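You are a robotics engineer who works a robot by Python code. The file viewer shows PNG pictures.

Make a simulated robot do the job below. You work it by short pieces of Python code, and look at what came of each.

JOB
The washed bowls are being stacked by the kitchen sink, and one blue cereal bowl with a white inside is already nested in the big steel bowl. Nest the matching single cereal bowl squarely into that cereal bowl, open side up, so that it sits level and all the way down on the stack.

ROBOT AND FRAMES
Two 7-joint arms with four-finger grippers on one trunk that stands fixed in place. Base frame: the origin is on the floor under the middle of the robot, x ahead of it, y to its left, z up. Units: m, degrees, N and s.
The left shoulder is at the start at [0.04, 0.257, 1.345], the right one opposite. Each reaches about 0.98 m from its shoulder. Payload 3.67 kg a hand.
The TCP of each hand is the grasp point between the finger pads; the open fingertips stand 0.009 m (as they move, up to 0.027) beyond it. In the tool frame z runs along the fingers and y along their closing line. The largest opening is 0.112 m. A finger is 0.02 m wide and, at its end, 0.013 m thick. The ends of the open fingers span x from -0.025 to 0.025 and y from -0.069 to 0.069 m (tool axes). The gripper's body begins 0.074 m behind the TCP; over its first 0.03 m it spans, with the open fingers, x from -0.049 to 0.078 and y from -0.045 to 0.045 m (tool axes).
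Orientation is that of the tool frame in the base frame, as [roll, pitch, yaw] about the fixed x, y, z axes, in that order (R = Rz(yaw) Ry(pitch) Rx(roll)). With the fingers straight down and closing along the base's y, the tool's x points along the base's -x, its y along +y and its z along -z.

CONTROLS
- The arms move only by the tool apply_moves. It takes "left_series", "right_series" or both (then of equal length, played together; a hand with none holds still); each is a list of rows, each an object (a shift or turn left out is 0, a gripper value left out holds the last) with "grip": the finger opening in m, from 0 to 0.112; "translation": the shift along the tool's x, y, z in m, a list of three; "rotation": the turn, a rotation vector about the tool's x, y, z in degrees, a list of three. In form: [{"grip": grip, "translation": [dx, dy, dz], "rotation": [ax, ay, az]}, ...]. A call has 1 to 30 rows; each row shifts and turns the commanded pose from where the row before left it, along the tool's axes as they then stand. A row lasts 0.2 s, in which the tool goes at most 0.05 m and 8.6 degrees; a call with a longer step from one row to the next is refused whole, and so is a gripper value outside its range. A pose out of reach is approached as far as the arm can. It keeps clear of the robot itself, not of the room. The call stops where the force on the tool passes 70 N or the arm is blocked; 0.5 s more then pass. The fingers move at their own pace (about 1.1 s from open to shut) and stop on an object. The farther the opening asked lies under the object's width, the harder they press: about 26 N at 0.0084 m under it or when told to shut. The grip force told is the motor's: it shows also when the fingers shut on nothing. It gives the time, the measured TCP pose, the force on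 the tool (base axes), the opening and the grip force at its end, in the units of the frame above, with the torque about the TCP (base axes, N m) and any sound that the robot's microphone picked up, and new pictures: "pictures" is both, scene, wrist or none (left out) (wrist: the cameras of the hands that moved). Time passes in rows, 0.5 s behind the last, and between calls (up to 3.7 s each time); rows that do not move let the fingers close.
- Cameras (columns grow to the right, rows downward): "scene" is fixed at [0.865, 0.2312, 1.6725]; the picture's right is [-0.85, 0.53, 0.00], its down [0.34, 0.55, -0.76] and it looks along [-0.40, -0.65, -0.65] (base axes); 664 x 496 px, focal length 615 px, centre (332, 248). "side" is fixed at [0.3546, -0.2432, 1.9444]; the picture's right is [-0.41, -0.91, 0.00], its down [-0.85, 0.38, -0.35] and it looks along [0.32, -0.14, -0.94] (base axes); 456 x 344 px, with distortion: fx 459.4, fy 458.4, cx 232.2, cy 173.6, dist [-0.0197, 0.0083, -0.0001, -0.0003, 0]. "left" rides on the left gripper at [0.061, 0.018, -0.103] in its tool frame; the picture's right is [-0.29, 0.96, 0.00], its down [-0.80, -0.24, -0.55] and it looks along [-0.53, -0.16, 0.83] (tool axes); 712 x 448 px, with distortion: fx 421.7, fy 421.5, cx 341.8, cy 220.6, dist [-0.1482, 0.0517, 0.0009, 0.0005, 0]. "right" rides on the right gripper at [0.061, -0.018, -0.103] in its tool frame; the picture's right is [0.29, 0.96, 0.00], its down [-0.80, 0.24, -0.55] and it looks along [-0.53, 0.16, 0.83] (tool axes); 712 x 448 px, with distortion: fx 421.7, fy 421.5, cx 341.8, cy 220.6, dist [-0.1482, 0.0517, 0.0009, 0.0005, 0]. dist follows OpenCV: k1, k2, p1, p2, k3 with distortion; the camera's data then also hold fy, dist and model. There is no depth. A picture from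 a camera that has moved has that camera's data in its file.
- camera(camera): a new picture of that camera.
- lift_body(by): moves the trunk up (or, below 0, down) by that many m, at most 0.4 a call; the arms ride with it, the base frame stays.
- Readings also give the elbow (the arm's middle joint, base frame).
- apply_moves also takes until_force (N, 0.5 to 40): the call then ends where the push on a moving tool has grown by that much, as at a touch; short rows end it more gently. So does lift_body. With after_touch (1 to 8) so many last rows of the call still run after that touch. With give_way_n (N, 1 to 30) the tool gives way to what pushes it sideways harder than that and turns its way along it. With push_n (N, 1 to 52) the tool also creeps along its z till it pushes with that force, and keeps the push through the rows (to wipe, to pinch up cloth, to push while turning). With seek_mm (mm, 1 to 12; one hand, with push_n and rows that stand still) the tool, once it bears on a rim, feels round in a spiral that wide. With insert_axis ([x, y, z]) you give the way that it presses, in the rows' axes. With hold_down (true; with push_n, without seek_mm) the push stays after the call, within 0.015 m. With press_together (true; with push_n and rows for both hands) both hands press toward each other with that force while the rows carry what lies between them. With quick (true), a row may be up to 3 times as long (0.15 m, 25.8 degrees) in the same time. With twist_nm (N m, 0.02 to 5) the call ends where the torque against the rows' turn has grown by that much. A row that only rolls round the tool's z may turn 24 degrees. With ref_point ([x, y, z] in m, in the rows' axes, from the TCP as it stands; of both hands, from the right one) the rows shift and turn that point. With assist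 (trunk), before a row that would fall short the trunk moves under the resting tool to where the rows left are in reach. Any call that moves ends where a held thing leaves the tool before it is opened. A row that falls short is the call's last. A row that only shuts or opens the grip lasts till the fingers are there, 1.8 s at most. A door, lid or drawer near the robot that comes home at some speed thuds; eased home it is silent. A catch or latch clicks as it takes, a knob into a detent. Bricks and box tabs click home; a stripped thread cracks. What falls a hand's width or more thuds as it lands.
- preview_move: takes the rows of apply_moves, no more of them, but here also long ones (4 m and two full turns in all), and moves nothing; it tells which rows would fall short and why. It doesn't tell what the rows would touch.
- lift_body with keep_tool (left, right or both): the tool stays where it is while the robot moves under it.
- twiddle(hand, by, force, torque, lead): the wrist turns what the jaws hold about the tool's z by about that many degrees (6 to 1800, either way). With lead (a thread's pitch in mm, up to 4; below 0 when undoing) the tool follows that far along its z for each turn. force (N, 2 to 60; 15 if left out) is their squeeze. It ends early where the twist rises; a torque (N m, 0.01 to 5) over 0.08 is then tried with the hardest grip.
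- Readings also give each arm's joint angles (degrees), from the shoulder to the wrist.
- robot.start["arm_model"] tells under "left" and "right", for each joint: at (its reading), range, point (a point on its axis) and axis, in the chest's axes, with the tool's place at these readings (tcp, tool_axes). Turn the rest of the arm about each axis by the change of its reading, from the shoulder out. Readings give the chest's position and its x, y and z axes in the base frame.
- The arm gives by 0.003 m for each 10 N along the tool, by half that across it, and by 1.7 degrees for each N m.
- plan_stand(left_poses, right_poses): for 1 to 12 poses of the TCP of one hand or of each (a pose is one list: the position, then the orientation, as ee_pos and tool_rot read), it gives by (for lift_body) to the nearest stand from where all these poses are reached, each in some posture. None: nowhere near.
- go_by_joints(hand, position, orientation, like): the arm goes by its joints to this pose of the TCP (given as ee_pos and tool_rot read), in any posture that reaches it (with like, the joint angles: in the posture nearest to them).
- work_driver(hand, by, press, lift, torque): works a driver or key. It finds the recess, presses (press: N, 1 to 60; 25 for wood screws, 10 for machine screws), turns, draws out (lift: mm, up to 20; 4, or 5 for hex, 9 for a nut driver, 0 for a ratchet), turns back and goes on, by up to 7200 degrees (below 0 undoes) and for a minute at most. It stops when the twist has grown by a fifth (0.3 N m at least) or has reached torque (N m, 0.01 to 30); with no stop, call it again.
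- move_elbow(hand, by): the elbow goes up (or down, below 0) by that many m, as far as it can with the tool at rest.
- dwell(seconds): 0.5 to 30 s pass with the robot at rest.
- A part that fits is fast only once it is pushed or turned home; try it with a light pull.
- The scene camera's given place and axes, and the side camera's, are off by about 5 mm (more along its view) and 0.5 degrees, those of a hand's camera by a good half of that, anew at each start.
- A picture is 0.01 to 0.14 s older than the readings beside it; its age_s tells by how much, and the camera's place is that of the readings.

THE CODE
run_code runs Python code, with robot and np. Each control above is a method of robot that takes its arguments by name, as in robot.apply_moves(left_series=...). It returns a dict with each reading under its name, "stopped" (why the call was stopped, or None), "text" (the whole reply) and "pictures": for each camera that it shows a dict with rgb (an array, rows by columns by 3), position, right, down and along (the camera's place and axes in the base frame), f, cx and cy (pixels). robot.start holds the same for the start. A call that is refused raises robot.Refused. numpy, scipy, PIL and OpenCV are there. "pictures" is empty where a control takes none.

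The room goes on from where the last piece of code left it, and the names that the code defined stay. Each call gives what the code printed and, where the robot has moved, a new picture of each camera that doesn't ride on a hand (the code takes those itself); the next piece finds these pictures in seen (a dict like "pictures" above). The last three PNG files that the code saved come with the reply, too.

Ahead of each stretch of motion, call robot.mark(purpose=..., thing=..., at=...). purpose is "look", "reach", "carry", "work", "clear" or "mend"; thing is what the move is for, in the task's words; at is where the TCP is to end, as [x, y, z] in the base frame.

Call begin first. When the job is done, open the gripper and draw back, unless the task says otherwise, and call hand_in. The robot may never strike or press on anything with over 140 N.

Request:
begin()

```text
The code runs in /workdir/runs/start0.
t: 0.0
left_ee_pos: [0.5085, -0.0069, 1.284]
left_tool_rot: [-179.9, -0.1, 180.0]
left_ft_force: [-0.2, 0.5, -0.7]
left_moment: [-0.03, 0.04, 0.03]
left_gripper_width: 0.1119
left_grip_force: 0.0
left_joint angles: [91.4, 20.4, -70.1, 95.3, 93.3, -110.0, 75.8]
left_elbow: [0.384, 0.3523, 1.3672]
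right_ee_pos: [0.3434, -0.4643, 1.3135]
right_tool_rot: [179.9, -0.1, -180.0]
right_ft_force: [0.0, -0.2, 0.0]
right_moment: [-0.01, 0.03, -0.01]
right_gripper_width: 0.1119
right_grip_force: 0.2
right_joint angles: [47.3, 113.5, -25.8, 124.4, 116.7, -99.7, 22.4]
right_elbow: [-0.0354, -0.5836, 1.4535]
trunk travel left (down, up): [-0.465, 0.049]
chest position: [0.0046, -0.0026, 1.3471]
chest axes: [[1.0, 0.0, -0.0036], [0.0, 1.0, 0.0019], [0.0036, -0.0019, 1.0]]
at 0 s; pictures: scene, side
```

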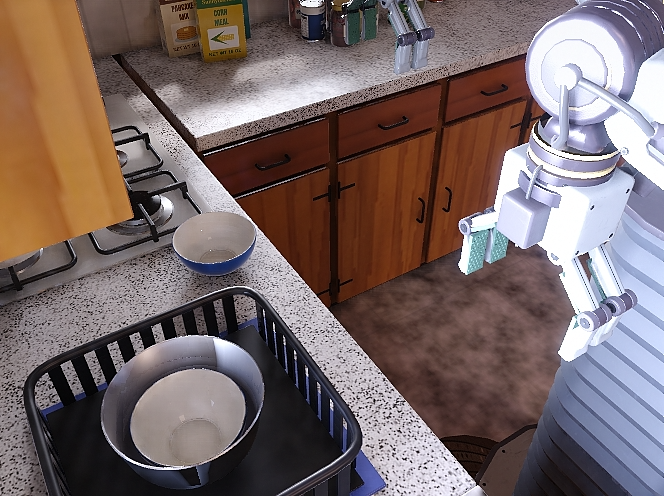

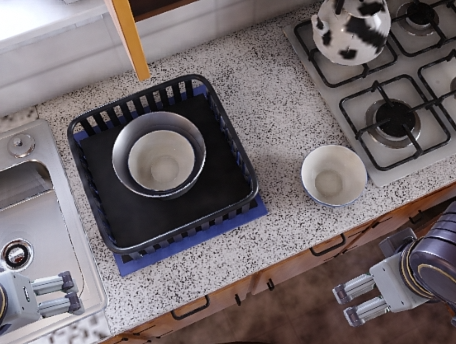

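```python
from PIL import Image
import cv2
S=robot.start
print(S.keys())
for k,p in S['pictures'].items():
    print(k,{a:(b if a!='rgb' else b.shape) for a,b in p.items()})
print(S['arm_model'])
def crop(p,box,s,name):
    im=Image.fromarray(p['rgb']).crop(box); im=im.resize((im.width*s,im.height*s),Image.BICUBIC); im.save(name)
crop(S['pictures']['scene'],(80,190,300,496),4,'a.png')
crop(S['pictures']['side'],(90,90,390,230),5,'b.png')
r=robot.camera(camera='right'); print(r['text']); 
l=robot.camera(camera='left')
Image.fromarray(np.vstack([r['pictures']['right']['rgb'],l['pictures']['left']['rgb']])).save('c.png')
```

```text
dict_keys(['stopped', 'text', 't', 'left_ee_pos', 'left_tool_rot', 'left_ft_force', 'left_moment', 'left_gripper_width', 'left_grip_force', 'left_joint angles', 'left_elbow', 'right_ee_pos', 'right_tool_rot', 'right_ft_force', 'right_moment', 'right_gripper_width', 'right_grip_force', 'right_joint angles', 'right_elbow', 'trunk travel left (down, up)', 'chest position', 'chest axes', 'pictures', 'arm_model'])
scene {'position': array([0.865 , 0.2312, 1.6725]), 'right': array([-0.8502,  0.5264,  0.    ]), 'down': array([ 0.3411,  0.5509, -0.7617]), 'along': array([-0.401 , -0.6476, -0.6479]), 'f': 614.9, 'cx': 332.0, 'cy': 248.0, 'age_s': 0.075, 'rgb': (496, 664, 3)}
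right {'position': array([ 0.2838, -0.4834,  1.4178]), 'right': array([-0.2877,  0.9577,  0.0021]), 'down': array([0.797 , 0.2383, 0.555 ]), 'along': array([ 0.531 ,  0.1613, -0.8318]), 'f': 421.7, 'cx': 341.8, 'cy': 220.6, 'fy': 421.5, 'dist': array([-0.1482,  0.0517,  0.0009,  0.0005,  0.    ]), 'model': 'radial', 'age_s': 0.025, 'rgb': (448, 712, 3)}
left {'position': array([0.4479, 0.0113, 1.3872]), 'right': array([ 2.861e-01,  9.582e-01, -6.000e-04]), 'down': array([ 0.7987, -0.2381,  0.5528]), 'along': array([ 0.5295, -0.1586, -0.8333]), 'f': 421.7, 'cx': 341.8, 'cy': 220.6, 'fy': 421.5, 'dist': array([-0.1482,  0.0517,  0.0009,  0.0005,  0.    ]), 'model': 'radial', 'age_s': 0.038, 'rgb': (448, 712, 3)}
side {'position': array([ 0.3546, -0.2432,  1.9444]), 'right': array([-0.4056, -0.9141,  0.    ]), 'down': array([-0.8547,  0.3792, -0.3545]), 'along': array([ 0.3241, -0.1438, -0.935 ]), 'f': 459.4, 'cx': 232.2, 'cy': 173.6, 'fy': 458.4, 'dist': array([-0.0197,  0.0083, -0.0001, -0.0003,  0.    ]), 'model': 'radial', 'age_s': 0.102, 'rgb': (344, 456, 3)}
{'left': {'at': [91.44, 20.38, -70.12, 95.31, 93.29, -110.04, 75.83], 'range': [[-66.0, 170.0], [-23.0, 147.0], [-147.0, 147.0], [2.0, 144.0], [-164.0, 164.0], [-115.0, 115.0], [-172.0, 172.0]], 'point': [[0.0352, 0.1836, -0.0033], [0.0352, 0.259, -0.0034], [0.134, 0.2958, -0.0007], [0.3748, 0.3529, 0.0171], [0.4353, 0.2453, 0.0634], [0.4976, -0.0018, 0.1577], [0.4979, -0.002, 0.1027]], 'axis': [[0.0, -1.0, 0.0019], [-0.0287, 0.0019, 0.9996], [-0.937, -0.3482, -0.0263], [0.1453, -0.3205, -0.936], [-0.2294, 0.9094, -0.347], [-0.9692, -0.2463, -0.0047], [-0.0057, 0.0033, 1.0]], 'slides': [False, False, False, False, False, False, False], 'tcp': [0.4989, -0.0025, -0.0638], 'tool_axes': [[-1.0, -0.0015, -0.0057], [-0.0015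, 1.0, -0.0033], [0.0057, -0.0033, -1.0]]}, 'right': {'at': [47.32, 113.53, -25.78, 124.45, 116.74, -99.65, 22.36], 'range': [[-66.0, 170.0], [-23.0, 147.0], [-147.0, 147.0], [2.0, 144.0], [-164.0, 164.0], [-115.0, 115.0], [-172.0, 172.0]], 'point': [[0.0352, -0.1786, -0.0026], [0.0352, -0.254, -0.0025], [0.0042, -0.3507, 0.0261], [-0.0391, -0.5817, 0.1057], [0.086, -0.5613, 0.1422], [0.3333, -0.4592, 0.189], [0.3337, -0.4593, 0.134]], 'axis': [[0.0, -1.0, 0.0019], [-0.6753, -0.0014, -0.7375], [-0.2944, -0.9164, 0.2713], [-0.3152, 0.3611, 0.8777], [0.9105, 0.3758, 0.1724], [0.3807, -0.9247, 0.0045], [0.0061, -0.0024, -1.0]], 'slides': [False, False, False, False, False, False, False], 'tcp': [0.3347, -0.4597, -0.0325], 'tool_axes': [[-1.0, -0.0003, -0.0061], [-0.0003, 1.0, -0.0024], [0.0061, -0.0024, -1.0]]}}
taken
at 0 s; pictures: a.png, b.png, c.png
```

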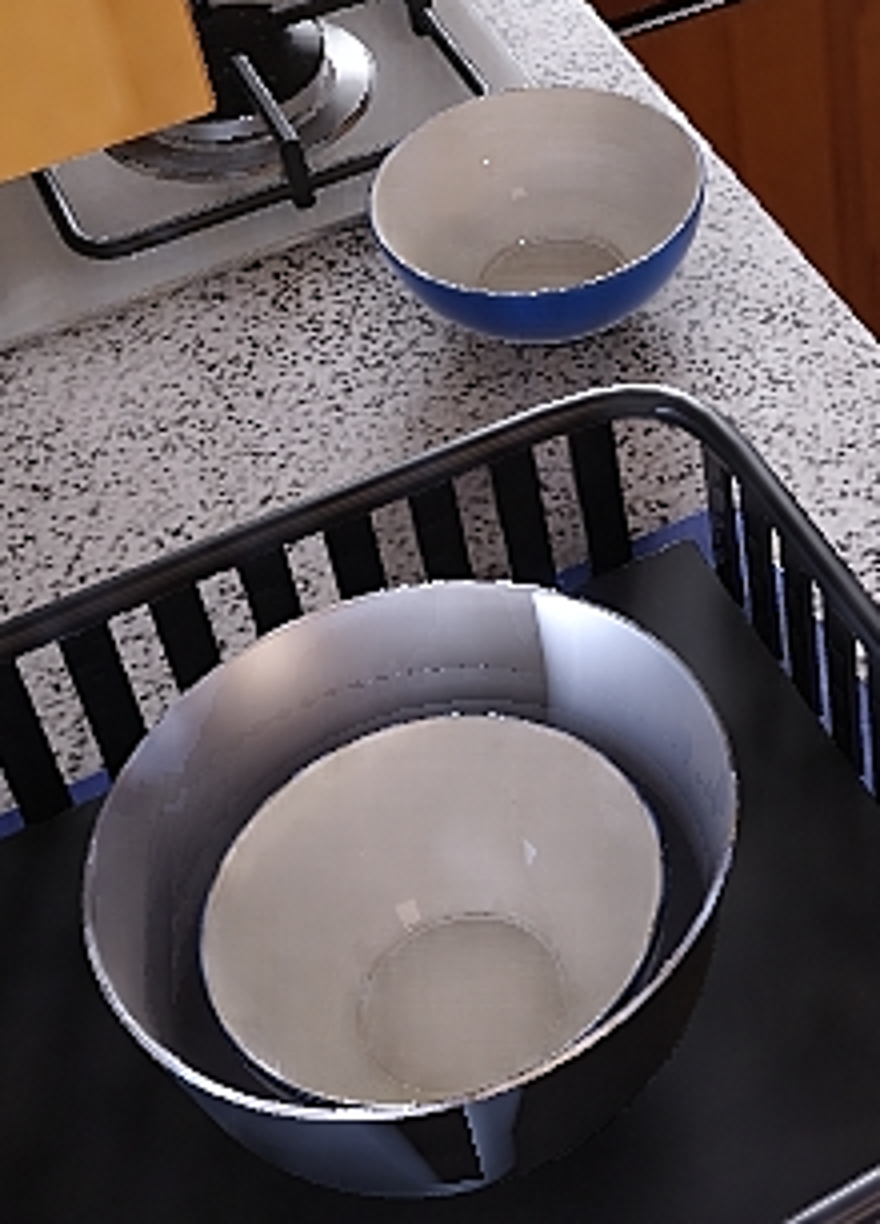

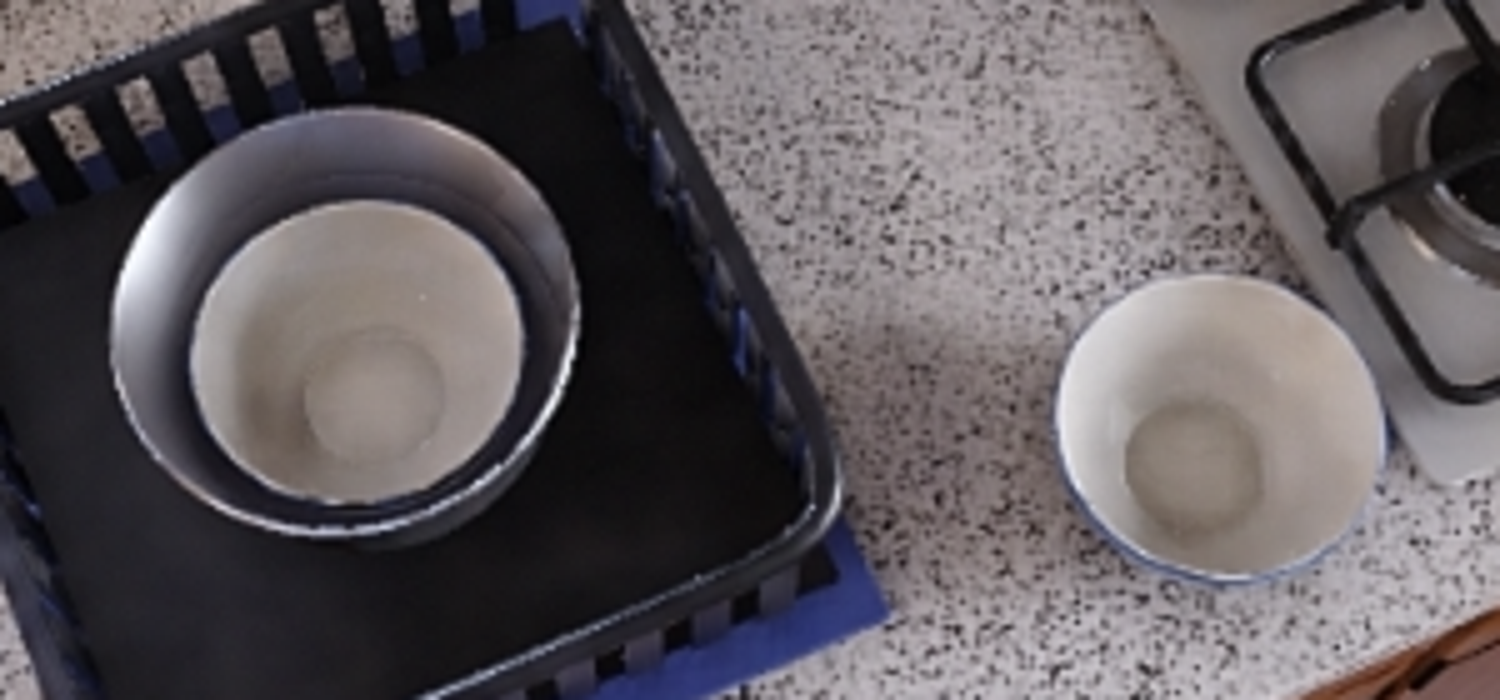

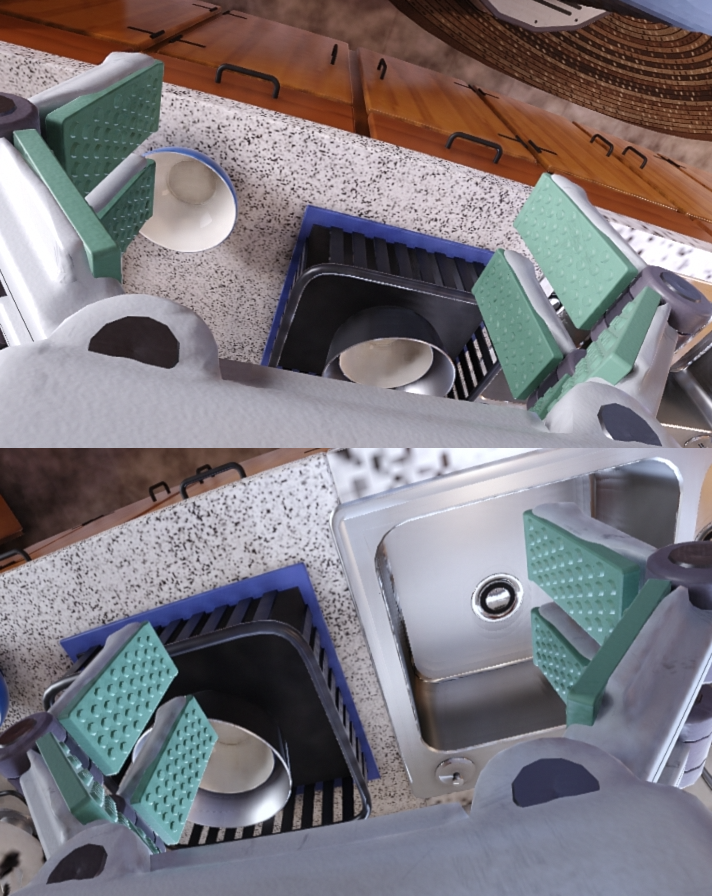

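```python
from scipy.optimize import least_squares
from scipy.spatial.transform import Rotation as Rot
def camR(p):
    M=np.array([p['right'],p['down'],p['along']]); U,_,V=np.linalg.svd(M); return U@V
def Kd(p):
    return np.array([[p['f'],0,p['cx']],[0,p.get('fy',p['f']),p['cy']],[0,0,1.]]), np.array(p.get('dist',np.zeros(5)),float)
def proj(p,X):
    X=np.atleast_2d(X).astype(float); Xc=(X-p['position'])@camR(p).T
    K,d=Kd(p); return cv2.projectPoints(Xc,np.zeros(3),np.zeros(3),K,d)[0][:,0]
def ray(p,uv):
    K,d=Kd(p); n=cv2.undistortPoints(np.array(uv,float).reshape(-1,1,2),K,d)[:,0]
    D=np.c_[n,np.ones(len(n))]@camR(p); return D/np.linalg.norm(D,axis=1)[:,None]
def onz(p,uv,z):
    D=ray(p,uv); return p['position']+D*((z-p['position'][2])/D[:,2])[:,None]
def tri(obs):
    A=np.zeros((3,3));b=np.zeros(3)
    for p,uv in obs:
        d=ray(p,uv)[0]; M=np.eye(3)-np.outer(d,d); A+=M; b+=M@p['position']
    X=np.linalg.solve(A,b); return X,[proj(p,X)[0]-uv for p,uv in obs]
P0=S['pictures']; sc,sd,rc,lc=P0['scene'],P0['side'],P0['right'],P0['left']
A=lambda pts:(np.array(pts)+.5)/4-.5+[80,190]
B=lambda pts:(np.array(pts)+.5)/5-.5+[90,90]
def fitc(obs,x0):
    def f(x):
        return np.concatenate([np.linalg.norm(onz(p,uv,x[2])[:,:2]-x[:2],axis=1)-x[3] for p,uv in obs])
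    r=least_squares(f,x0); return r.x, np.abs(r.fun).max()
o1=[(sc,A([(370,210),(400,140),(470,101),(550,87),(640,102),(706,168),(670,238),(600,277),(520,294),(430,279)])),
    (sd,B([(1054,420),(1090,330),(1210,273),(1320,312),(1388,430),(1340,535),(1230,582),(1110,533)]))]
o2=[(sc,A([(200,945),(240,830),(340,748),(470,713),(590,745),(664,870),(625,990),(300,1090),(225,1020)])),
    (sd,B([(190,360),(240,250),(365,199),(470,235),(527,340),(480,450),(355,505),(235,460)]))]
o3=[(sc,A([(83,910),(125,760),(270,630),(470,580),(630,620),(740,800),(690,950),(560,1062),(370,1117),(180,1068)])),
    (sd,B([(110,340),(170,185),(350,106),(500,155),(581,310),(520,460),(345,538),(180,485)]))]
o4=[(sc,A([(358,1010),(390,945),(475,913),(545,940),(568,1000),(400,1085)])),
    (sd,B([(305,400),(375,333),(444,392),(375,462)]))]
o5=[(sc,A([(480,280),(510,250),(565,238),(625,260)])),
    (sd,B([(1126,465),(1195,398),(1263,465),(1195,533)]))]
for o in (o1,o2,o3,o4,o5):
    x0=np.r_[onz(sd,o[1][1].mean(0),0.95)[0],0.07]
    print(fitc(o,x0))
# counter points
print(tri([(sc,(385,486)),(sd,(121,277)),(lc,(303,562-448))]))
print(tri([(sd,(267,213)),(rc,(307,206)),(lc,(61,641-448))]))
crop(rc,(120,130,280,270),6,'a.png');crop(rc,(300,290,480,410),6,'b.png');crop(lc,(120,230,310,390),6,'c.png')
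```

```text
(array([ 0.59620744, -0.6004724 ,  0.9793108 ,  0.07348986]), np.float64(0.0024243854817503907))
(array([ 0.77740705, -0.25830779,  1.00048735,  0.07356665]), np.float64(0.0013564912310857075))
(array([ 0.77697311, -0.25828595,  1.03968592,  0.10017669]), np.float64(0.0017619155304243045))
(array([ 0.77765936, -0.25767592,  0.942345  ,  0.03381096]), np.float64(0.0022359380395106446))
(array([ 0.59663255, -0.6002506 ,  0.92026574,  0.0337981 ]), np.float64(0.001333411915513491))
(array([ 0.58969062, -0.07881237,  0.91795596]), [array([1.46718887, 0.29956445]), array([-0.05920065, -1.56962082]), array([-0.66146716, -1.50163321])])
(array([ 0.59353993, -0.43762823,  0.91253816]), [array([-0.12354542, -1.76771915]), array([ 1.85339544, -1.49634108]), array([-1.00505797, -0.64161227])])
at 0 s; pictures: a.png, b.png, c.png
```

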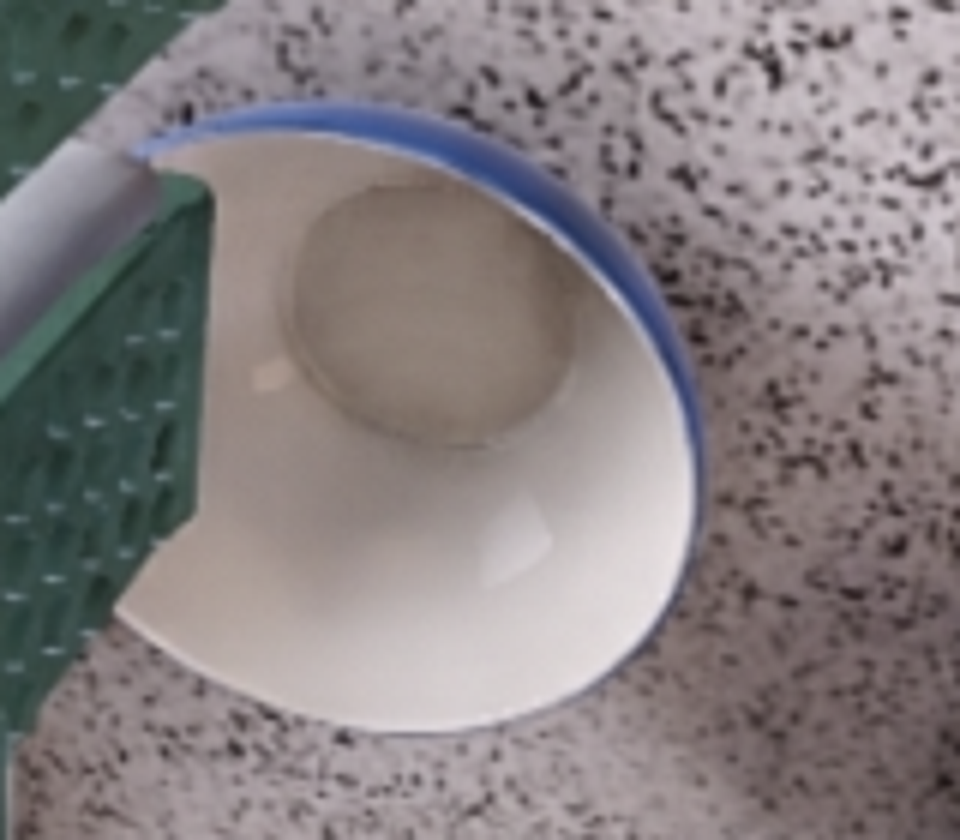

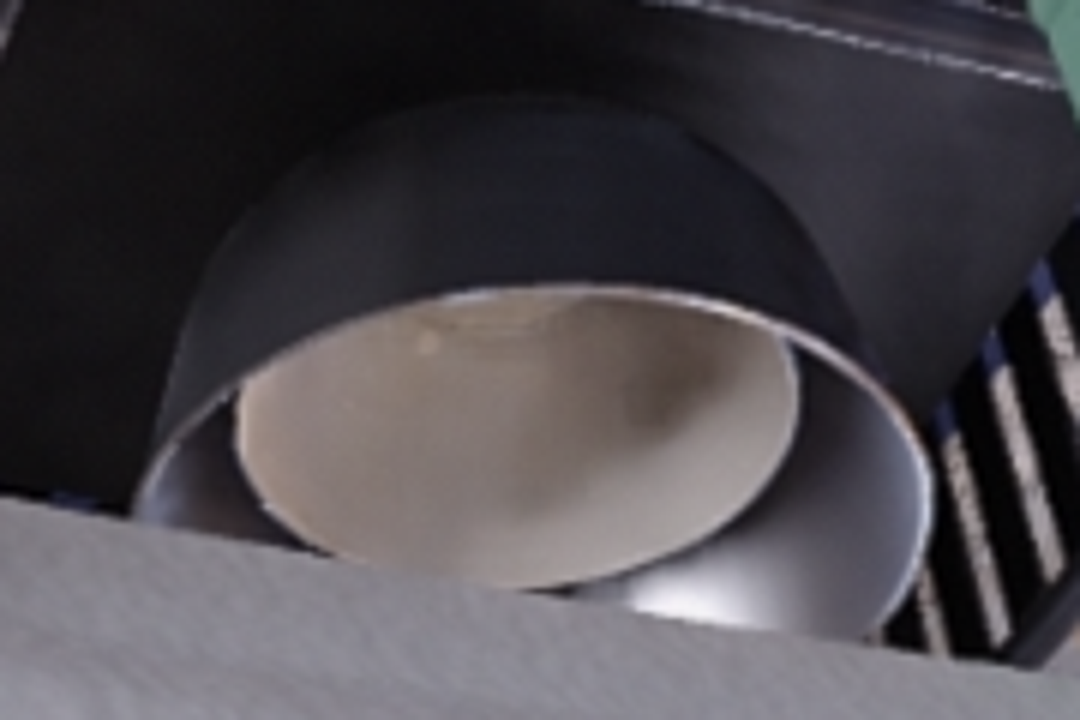

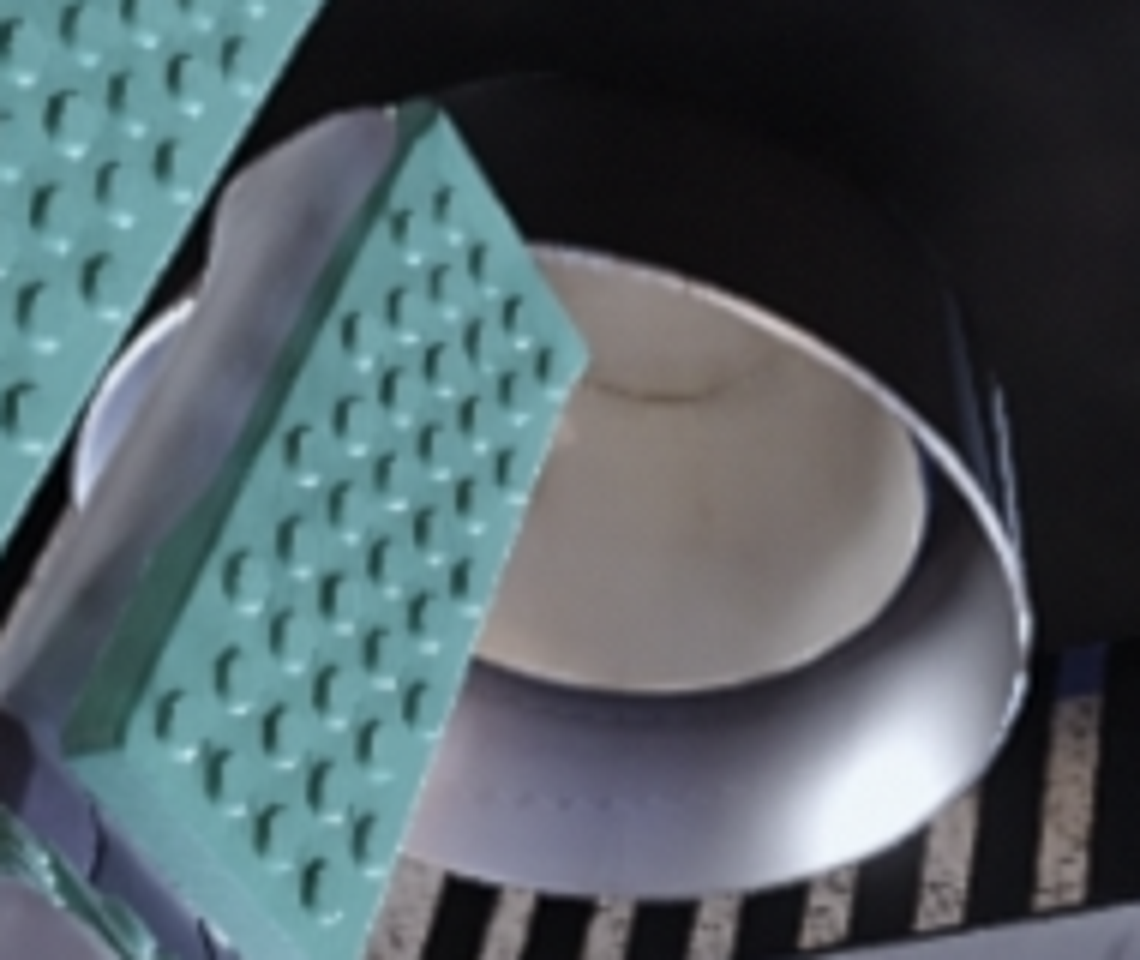

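```python
print('door',tri([(sc,(133,217)),(sd,(140,80))]))
crop(sc,(440,170,664,380),5,'a.png')
crop(sd,(320,230,456,344),8,'b.png')
crop(sd,(0,250,110,344),10,'c.png')
C=lambda pts,o,s:(np.array(pts)+.5)/s-.5+o
o1r=(rc,C([(160,152),(300,128),(450,165),(590,265),(680,410),(700,520),(660,635),(560,707),(400,738),(250,698),(125,620)],(120,130),6))
print(fitc(o1+[o1r],[.6,-.6,.98,.07]))
print(fitc([o1[0],o1r],[.6,-.6,.98,.07]))
print(fitc([o1[1],o1r],[.6,-.6,.98,.07]))
o3r=(rc,C([(133,505),(220,392),(400,305),(580,282),(780,322),(890,400),(935,495),(890,625)],(300,290),6))
o3l=(lc,C([(72,480),(120,355),(540,242),(760,310),(930,420),(1032,630),(980,770),(850,860),(650,900),(420,868)],(120,230),6))
print(fitc(o3+[o3r,o3l],[.78,-.26,1.04,.1]));print(fitc([o3r,o3l],[.78,-.26,1.04,.1]))
o2r=(rc,C([(234,430),(270,510),(330,555),(570,586),(700,540),(802,400)],(300,290),6))
o2l=(lc,C([(480,665),(660,695),(830,650),(930,510)],(120,230),6))
print(fitc(o2+[o2r,o2l],[.78,-.26,1.0,.07]));print(fitc([o2r,o2l],[.78,-.26,1.0,.07]))
```

```text
door (array([ 0.78037813, -0.27068117,  1.31106606]), [array([-0.31457891, -0.13766538]), array([-0.02347246,  0.19836355])])
(array([ 0.5976345 , -0.59917143,  0.98144031,  0.07326514]), np.float64(0.0040417920462084145))
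(array([ 0.5987999 , -0.59932493,  0.98136496,  0.07309623]), np.float64(0.002792544073020875))
(array([ 0.59314779, -0.59722038,  0.98937905,  0.07245537]), np.float64(0.002682417299055856))
(array([ 0.77840205, -0.2583824 ,  1.03954467,  0.0998907 ]), np.float64(0.004641517791266814))
(array([ 0.78239444, -0.258641  ,  1.03697015,  0.10021904]), np.float64(0.0027192219603524165))
(array([ 0.77833149, -0.25875945,  1.0011334 ,  0.07397102]), np.float64(0.003657754706096486))
(array([ 0.78289534, -0.25943262,  0.99828595,  0.07448833]), np.float64(0.0024387998038444825))
at 0 s; pictures: a.png, b.png, c.png
```

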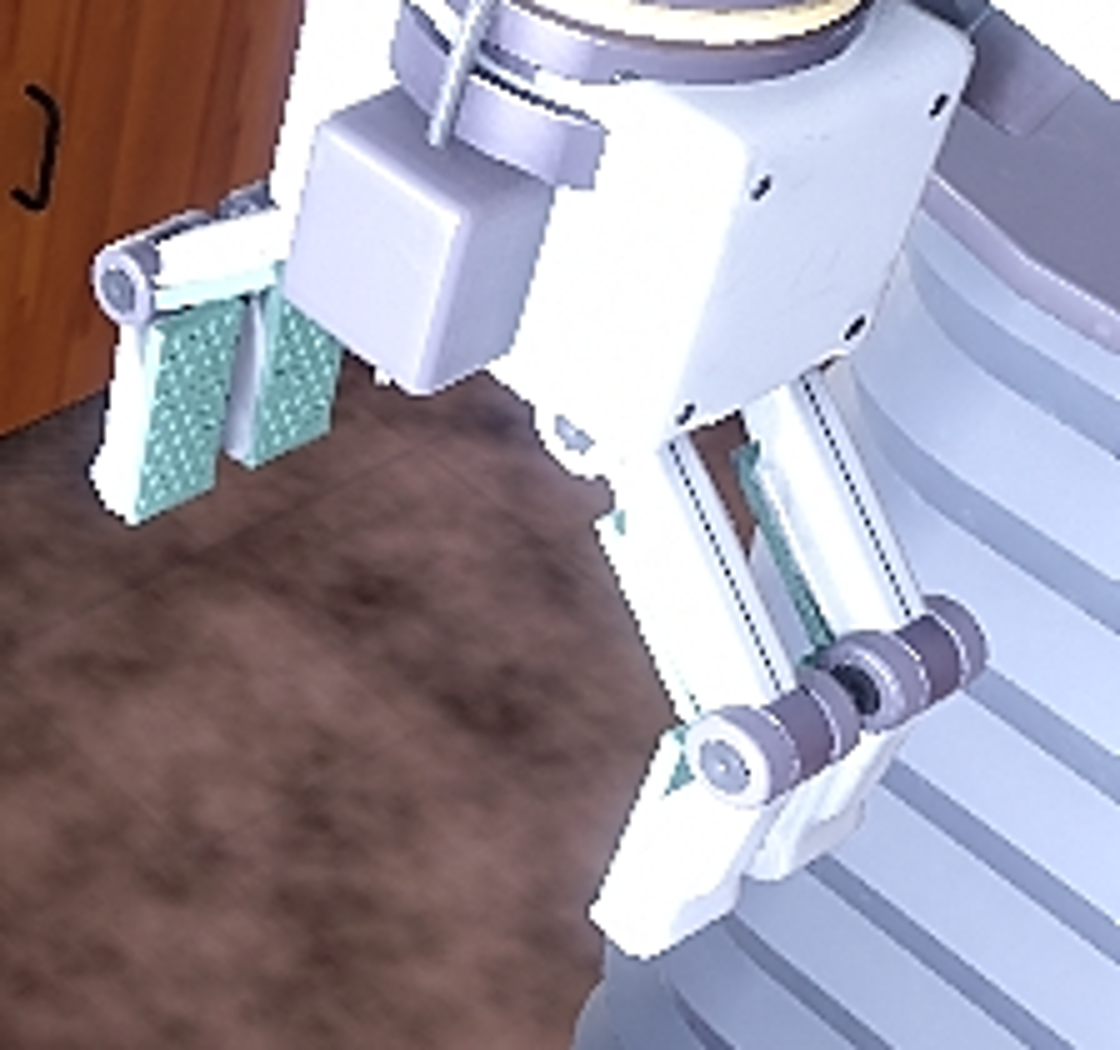

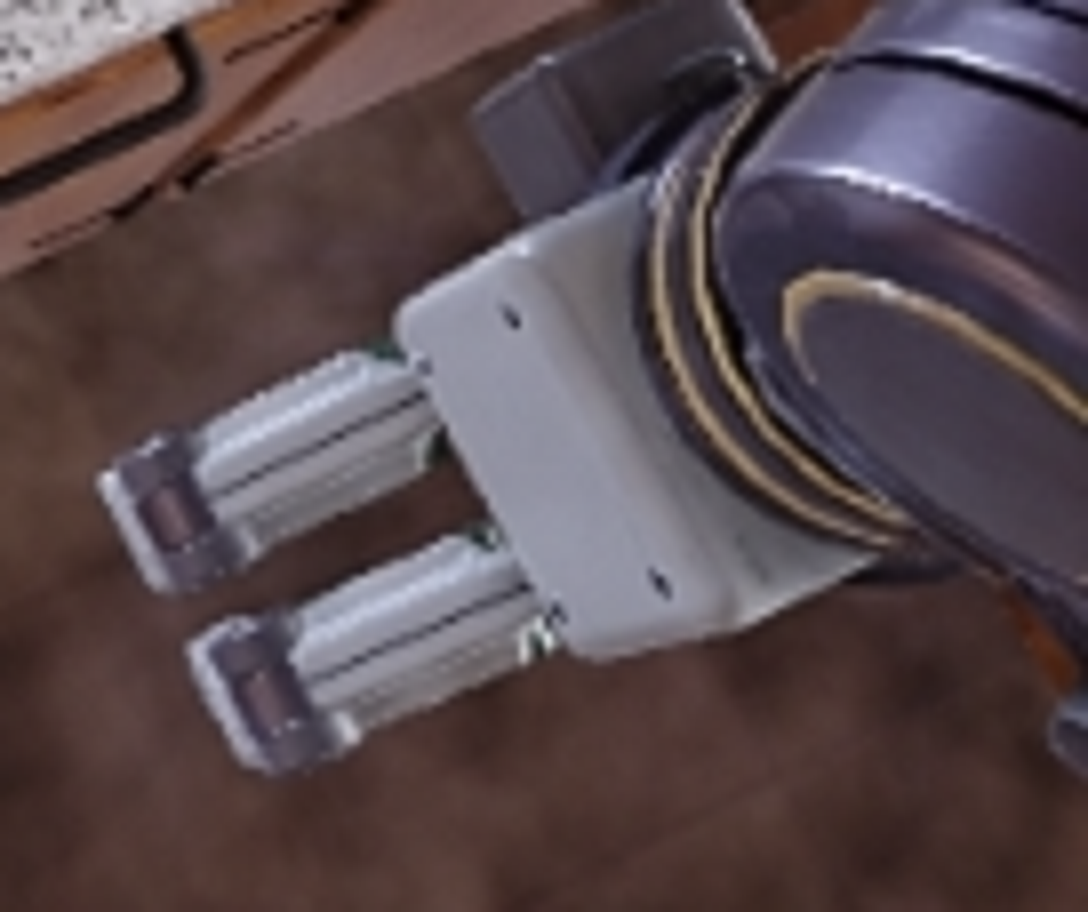

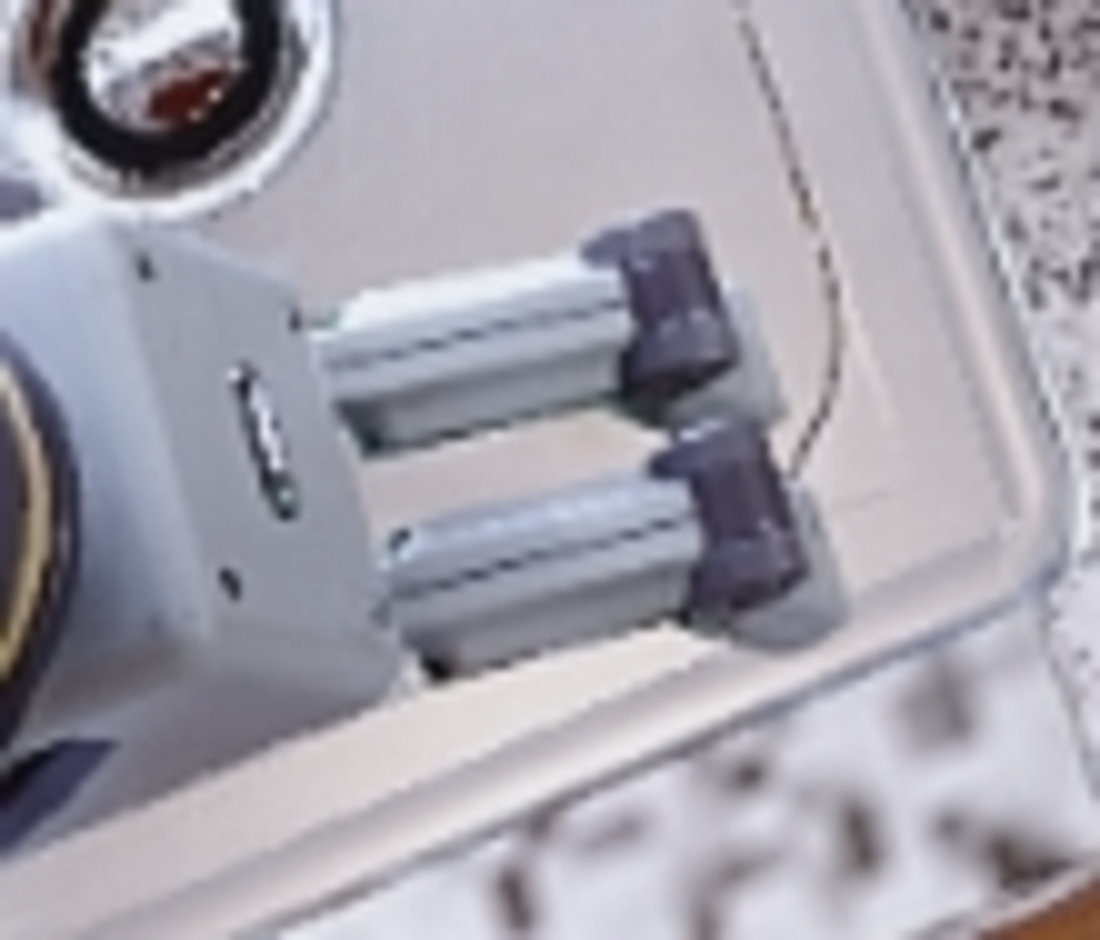

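```python
def onplane(p,uv,P,n):
    D=ray(p,uv); return p['position']+D*(((P-p['position'])@n)/(D@n))[:,None]
def RR(e): return Rot.from_euler('xyz',e,degrees=True).as_matrix()
Rl=RR(S['left_tool_rot']); pl=np.array(S['left_ee_pos'])
np.set_printoptions(precision=4,suppress=True)
pts=C([(135,524),(160,340),(90,475),(105,435),(122,325),(118,287),(94,275),(590,910),(642,957),(722,765),(760,785),(672,735),(572,432)],(440,170),5)
print((onplane(sc,pts,pl+Rl@[-.025,0,0],Rl[:,0])-pl)@Rl)
Rr=RR(S['right_tool_rot']); pr=np.array(S['right_ee_pos'])
print((onplane(rc,[(163,61),(159,126),(155,160),(153,214),(47,112)],pr+Rr@[0,-.056,0],Rr[:,1])-pr)@Rr)
print((onplane(rc,[(545,173),(513,221),(497,250),(472,291),(640,272)],pr+Rr@[0,.056,0],Rr[:,1])-pr)@Rr)
crop(sc,(165,205,265,285),12,'a.png')
crop(lc,(0,200,60,300),8,'b.png')
def env(p,uv,c,zs):
    return np.array([np.linalg.norm(onz(p,uv,z)[:,:2]-c,axis=1).min() for z in zs])
def fitz(p,uv,z):
    Q=onz(p,uv,z)[:,:2]; r=least_squares(lambda x:np.linalg.norm(Q-x[:2],axis=1)-x[2],np.r_[Q.mean(0),.07]); return r.x
zs=0.981-np.arange(0,0.07,0.005)
c=fitz(*o1[0],0.981);print(c)
print(env(sc,A([(372,230),(390,265),(420,300),(460,327),(500,340),(540,343),(590,335),(630,312),(670,275),(695,235),(705,195)]),c[:2],zs))
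c=fitz(*o1r,0.981);print(c)
print(env(rc,C([(140,146),(220,115),(320,101),(420,112),(500,145),(600,220),(660,305),(695,400),(704,480)],(120,130),6),c[:2],zs))
```

```text
[[-0.025  -0.0565  0.0057]
 [-0.025  -0.0589 -0.0375]
 [-0.025  -0.0698  0.0035]
 [-0.025  -0.0679 -0.0081]
 [-0.025  -0.0685 -0.0343]
 [-0.025  -0.0711 -0.0414]
 [-0.025  -0.0774 -0.04  ]
 [-0.025   0.0552  0.004 ]
 [-0.025   0.0664  0.0043]
 [-0.025   0.0672 -0.0421]
 [-0.025   0.0738 -0.0439]
 [-0.025   0.058  -0.0404]
 [-0.025   0.0258 -0.0787]]
[[ 0.0245 -0.056   0.0036]
 [ 0.0057 -0.056   0.0049]
 [-0.0046 -0.056   0.0036]
 [-0.0248 -0.056   0.0047]
 [ 0.0288 -0.056  -0.0463]]
[[ 0.0235  0.056   0.0059]
 [ 0.0043  0.056   0.0073]
 [-0.0074  0.056   0.0063]
 [-0.0265  0.056   0.0059]
 [ 0.0257  0.056  -0.0423]]
[ 0.5979 -0.5991  0.0729]
[0.074  0.0736 0.0726 0.071  0.0699 0.0677 0.0651 0.062  0.0582 0.0537
 0.0494 0.0442 0.0388 0.0335 0.0282]
[ 0.5995 -0.6005  0.0736]
[0.0747 0.0735 0.0726 0.0709 0.0693 0.067  0.0648 0.0622 0.0595 0.0567
 0.0539 0.051  0.0482 0.0453 0.0425]
at 0 s; pictures: a.png, b.png
```

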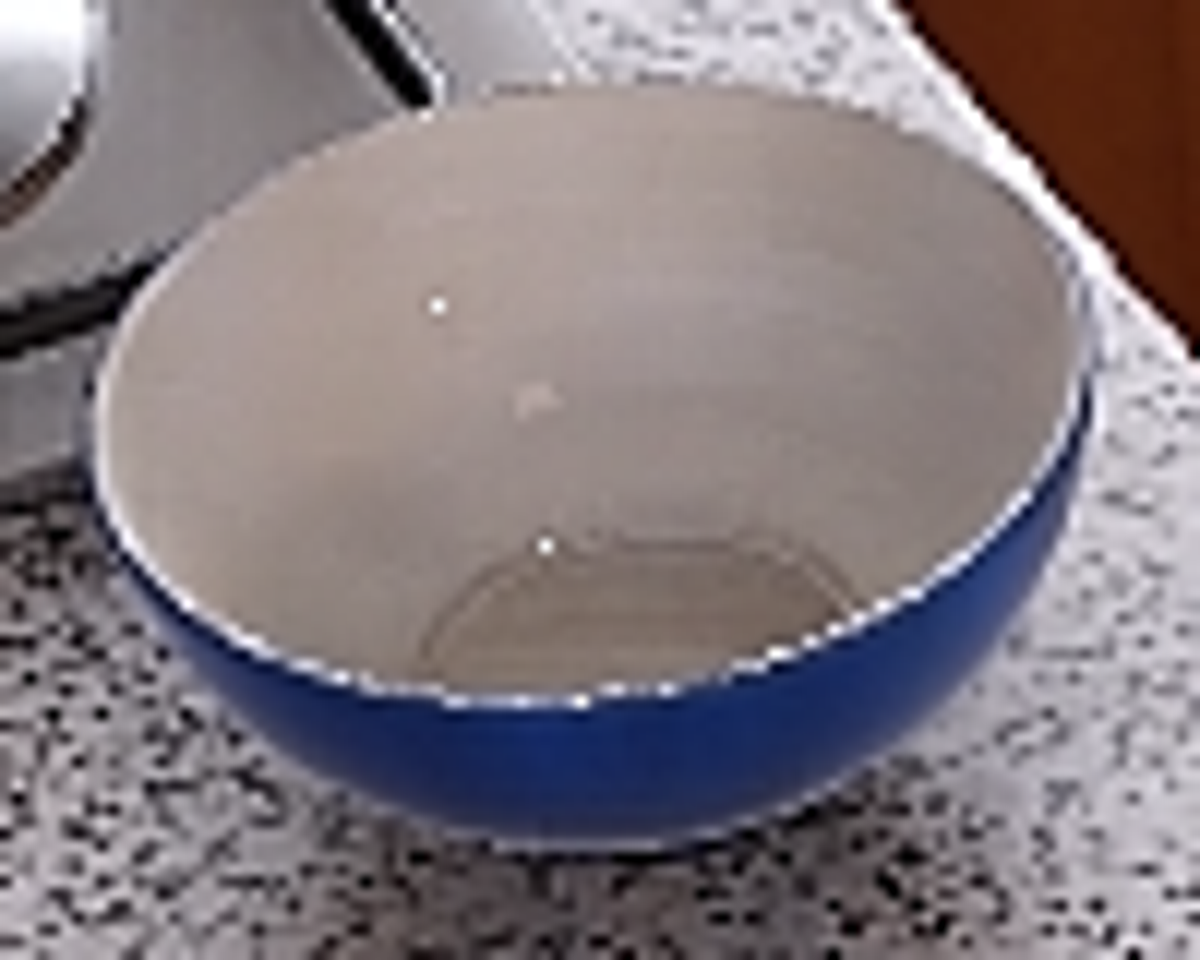

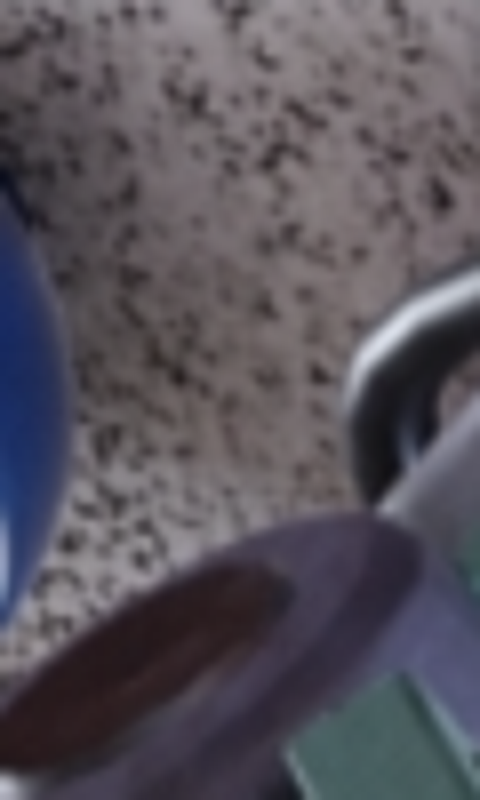

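```python
print('door bottom',onz(sc,[(133,217),(0,260)],1.311))
zs=1.039-np.arange(0,0.09,0.01)
c=fitz(*o3r,1.039);print(c)
print(env(rc,C([(150,460),(165,380),(200,270),(260,190),(350,130),(520,90),(680,125),(780,210),(850,320),(900,400)],(300,290),6),c[:2],zs))
def ori(head,tilt):
    h,t=np.radians([head,tilt]); u=np.array([np.cos(h),np.sin(h),0]); Z=np.array([0,0,1.])
    z=-np.cos(t)*Z+np.sin(t)*u; y=np.cos(t)*u+np.sin(t)*Z
    return np.c_[np.cross(y,z),y,z],u
def rows_from(poses,grips=None):
    rows=[]
    for i in range(1,len(poses)):
        (p0,R0),(p1,R1)=poses[i-1],poses[i]
        r={'translation':(R0.T@(p1-p0)).tolist(),'rotation':Rot.from_matrix(R0.T@R1).as_rotvec(degrees=True).tolist()}
        if grips is not None and grips[i-1] is not None: r['grip']=float(grips[i-1])
        rows.append(r)
    return rows
from math import comb
def bez(ctrl,R0,R1,n,rot_end=1.0,ease=True):
    ctrl=np.array(ctrl,float);k=len(ctrl)-1;t=np.linspace(0,1,500)
    Pp=sum(comb(k,i)*(t**i*(1-t)**(k-i))[:,None]*ctrl[i] for i in range(k+1))
    L=np.r_[0,np.cumsum(np.linalg.norm(np.diff(Pp,axis=0),axis=1))]
    rv=Rot.from_matrix(R0.T@R1).as_rotvec(); out=[]
    e=(lambda a:a*a*(3-2*a)) if ease else (lambda a:a)
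    for j in range(n+1):
        s=e(j/n); p=np.array([np.interp(s*L[-1],L,Pp[:,i]) for i in range(3)])
        out.append((p,R0@Rot.from_rotvec(rv*e(min(1,j/n/rot_end))).as_matrix()))
    return out
def pose(r): return np.array(r['right_ee_pos']),RR(r['right_tool_rot'])
def show(r):
    print({k:r[k] for k in r if k.startswith('right_') or k in('stopped','t')})
Rg,u=ori(40,13)
c1=np.array([.5985,-.600,.980])
pg=c1-u*.070-Rg[:,2]*.010
pre=pg-Rg[:,2]*.055
ps=bez([pr,pr+(pre-pr)*[.6,.6,.15],pre-Rg[:,2]*.09,pre],Rr,Rg,16,rot_end=.9)
rows=rows_from(ps,[None]*4+[.04]+[None]*11)
print(max(np.linalg.norm(r['translation']) for r in rows),max(np.linalg.norm(r['rotation']) for r in rows))
print(robot.preview_move(right_series=rows)['text'])
c2=np.array([.779,-.2587,1.019]); pp=c2-u*.070-Rg[:,2]*.010
print(robot.preview_move(right_series=rows+rows_from([(pre,Rg),(pg,Rg),(pg+[0,0,.16],Rg),(pp+[0,0,.12],Rg),(pp,Rg)]))['text'])
print('rack',tri([(sc,(240,289)),(sd,(255,196)),(rc,(308,267))]))
```

```text
door bottom [[ 0.7802 -0.2704  1.311 ]
 [ 0.9003 -0.2712  1.311 ]]
[ 0.7831 -0.2601  0.101 ]
[0.1017 0.098  0.0961 0.0935 0.0907 0.0896 0.0874 0.0829 0.0797]
0.03769733011510058 5.351269783846449
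every row is in reach
every row is in reach
rack (array([ 0.6216, -0.4201,  1.007 ]), [array([4.0814, 1.1108]), array([ 2.0216, -5.2101]), array([ 4.174 , -1.8251])])
at 0 s; pictures: scene, side
```

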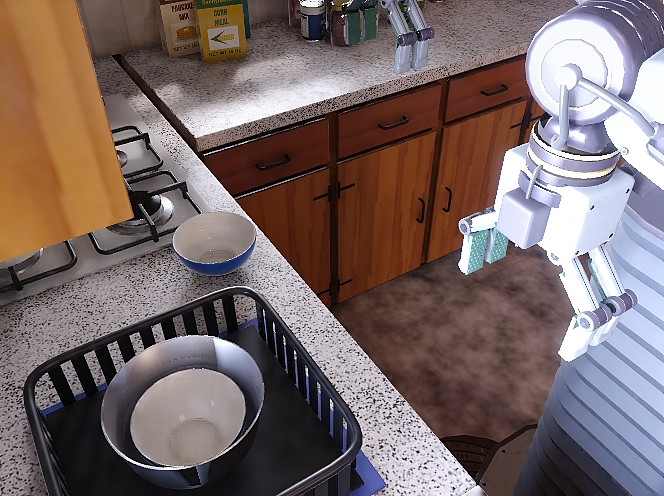

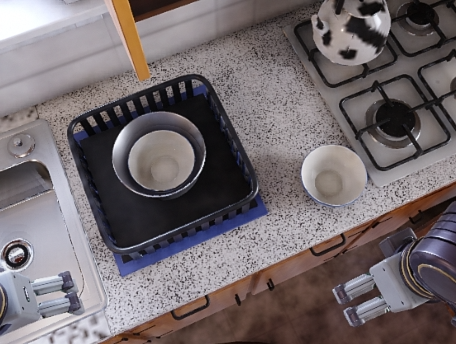

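```python
robot.mark(purpose='reach',thing='single cereal bowl',at=pg.tolist())
r=robot.apply_moves(right_series=rows,pictures='both'); show(r); print(pre,Rot.from_matrix(Rg).as_euler('xyz',degrees=True))
w1=r['pictures']['right']; r1=r
def circ(c,R,n=(0,0,1),N=72):
    n=np.array(n,float);n/=np.linalg.norm(n);a=np.cross([0,1,0],n);a/=np.linalg.norm(a);b=np.cross(n,a)
    t=np.linspace(0,2*np.pi,N,endpoint=False); return np.array(c)+R*(np.cos(t)[:,None]*a+np.sin(t)[:,None]*b)
def over(p,Xs,name,s=2,box=None):
    im=Image.fromarray(p['rgb']); o=np.zeros(2)
    if box: im=im.crop(box); o=np.array(box[:2])
    im=np.array(im.resize((im.width*s,im.height*s),Image.BICUBIC))
    for X,col in zip(Xs,[(255,0,0),(0,255,0),(255,255,0),(0,255,255)]):
        for q in (proj(p,X)-o+.5)*s-.5:
            if np.abs(q).max()<5000: cv2.circle(im,(int(round(q[0])),int(round(q[1]))),2,col,-1)
    Image.fromarray(im).save(name)
over(w1,[circ(c1,.074)],'a.png')
```

```text
{'stopped': None, 't': 4.3, 'right_ee_pos': [0.5331, -0.6528, 1.0447], 'right_tool_rot': [167.0, 0.0, 130.0], 'right_ft_force': [0.4, -0.5, -0.3], 'right_moment': [0.02, 0.0, 0.0], 'right_gripper_width': 0.0404, 'right_grip_force': 0.0, 'right_joint angles': [28.0, 80.8, -30.9, 78.1, 92.3, -76.8, 41.5], 'right_elbow': [0.103, -0.6023, 1.2936]}
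[ 0.5337 -0.6544  1.0433] [167.   0. 130.]
at 4 s; pictures: scene, side, a.png
```

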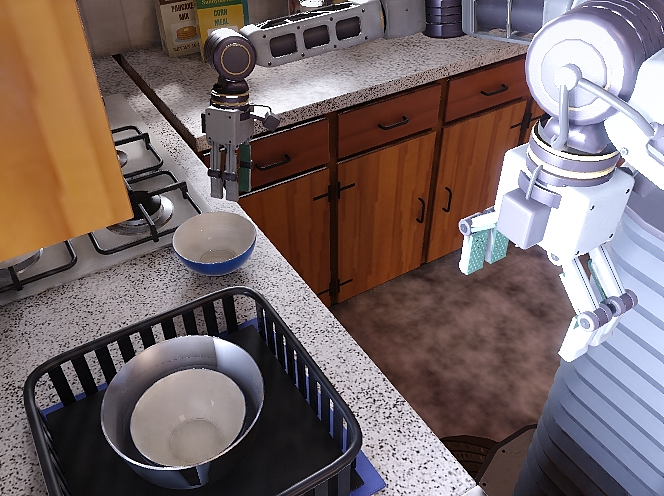

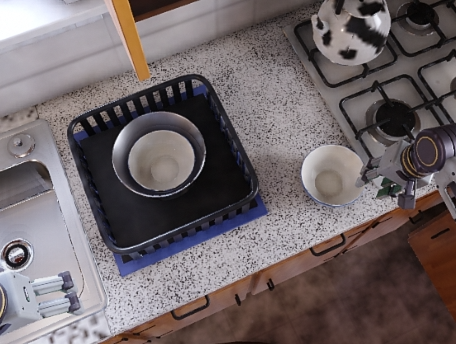

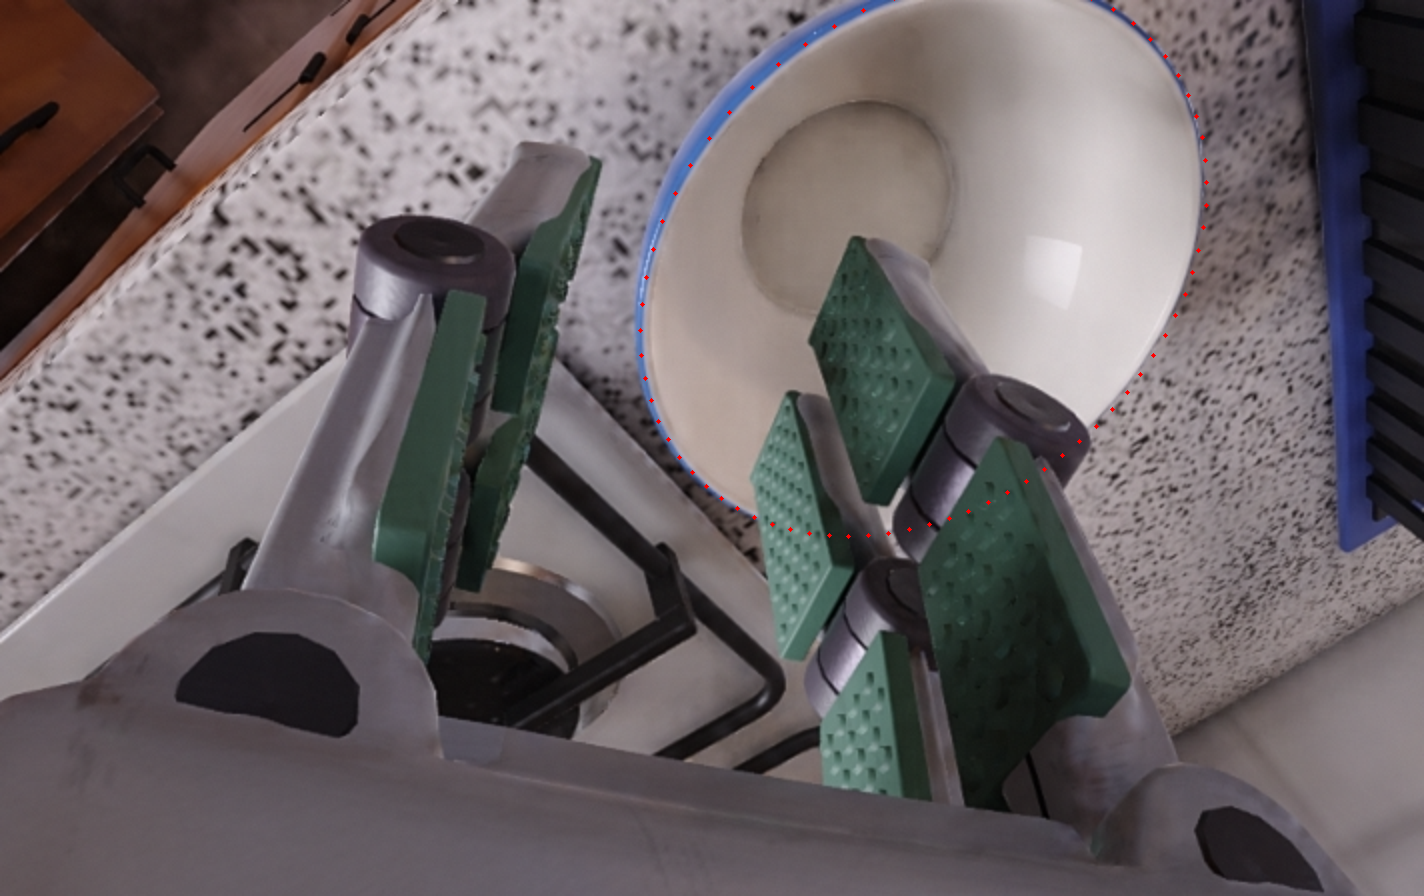

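```python
over(w1,[],'a.png',4,(300,0,620,280))
sc1=r1['pictures']['scene']; sd1=r1['pictures']['side']
over(sc1,[],'b.png',10,(180,130,280,230))
p1,R1=pose(r1)
W=lambda pts:C(pts,(0,0),2)
print((onplane(w1,W([(852,238),(809,342),(787,393),(751,478)]),p1+R1@[0,.0202,0],R1[:,1])-p1)@R1)
print((onplane(w1,W([(852,238),(601,160),(930,266),(520,143),(1024,402),(437,238)]),p1+R1@[.025,0,0],R1[:,0])-p1)@R1)
print((w1['position']-p1)@R1,(rc['position']-pr)@Rr, w1['age_s'])
```

```text
Traceback (most recent call last):
  File "code7", line 3, in <module>
    sc1=r1['pictures']['scene']; sd1=r1['pictures']['side']
                                     ~~~~~~~~~~~~~~^^^^^^^^
KeyError: 'side'
at 4 s; pictures: a.png
```

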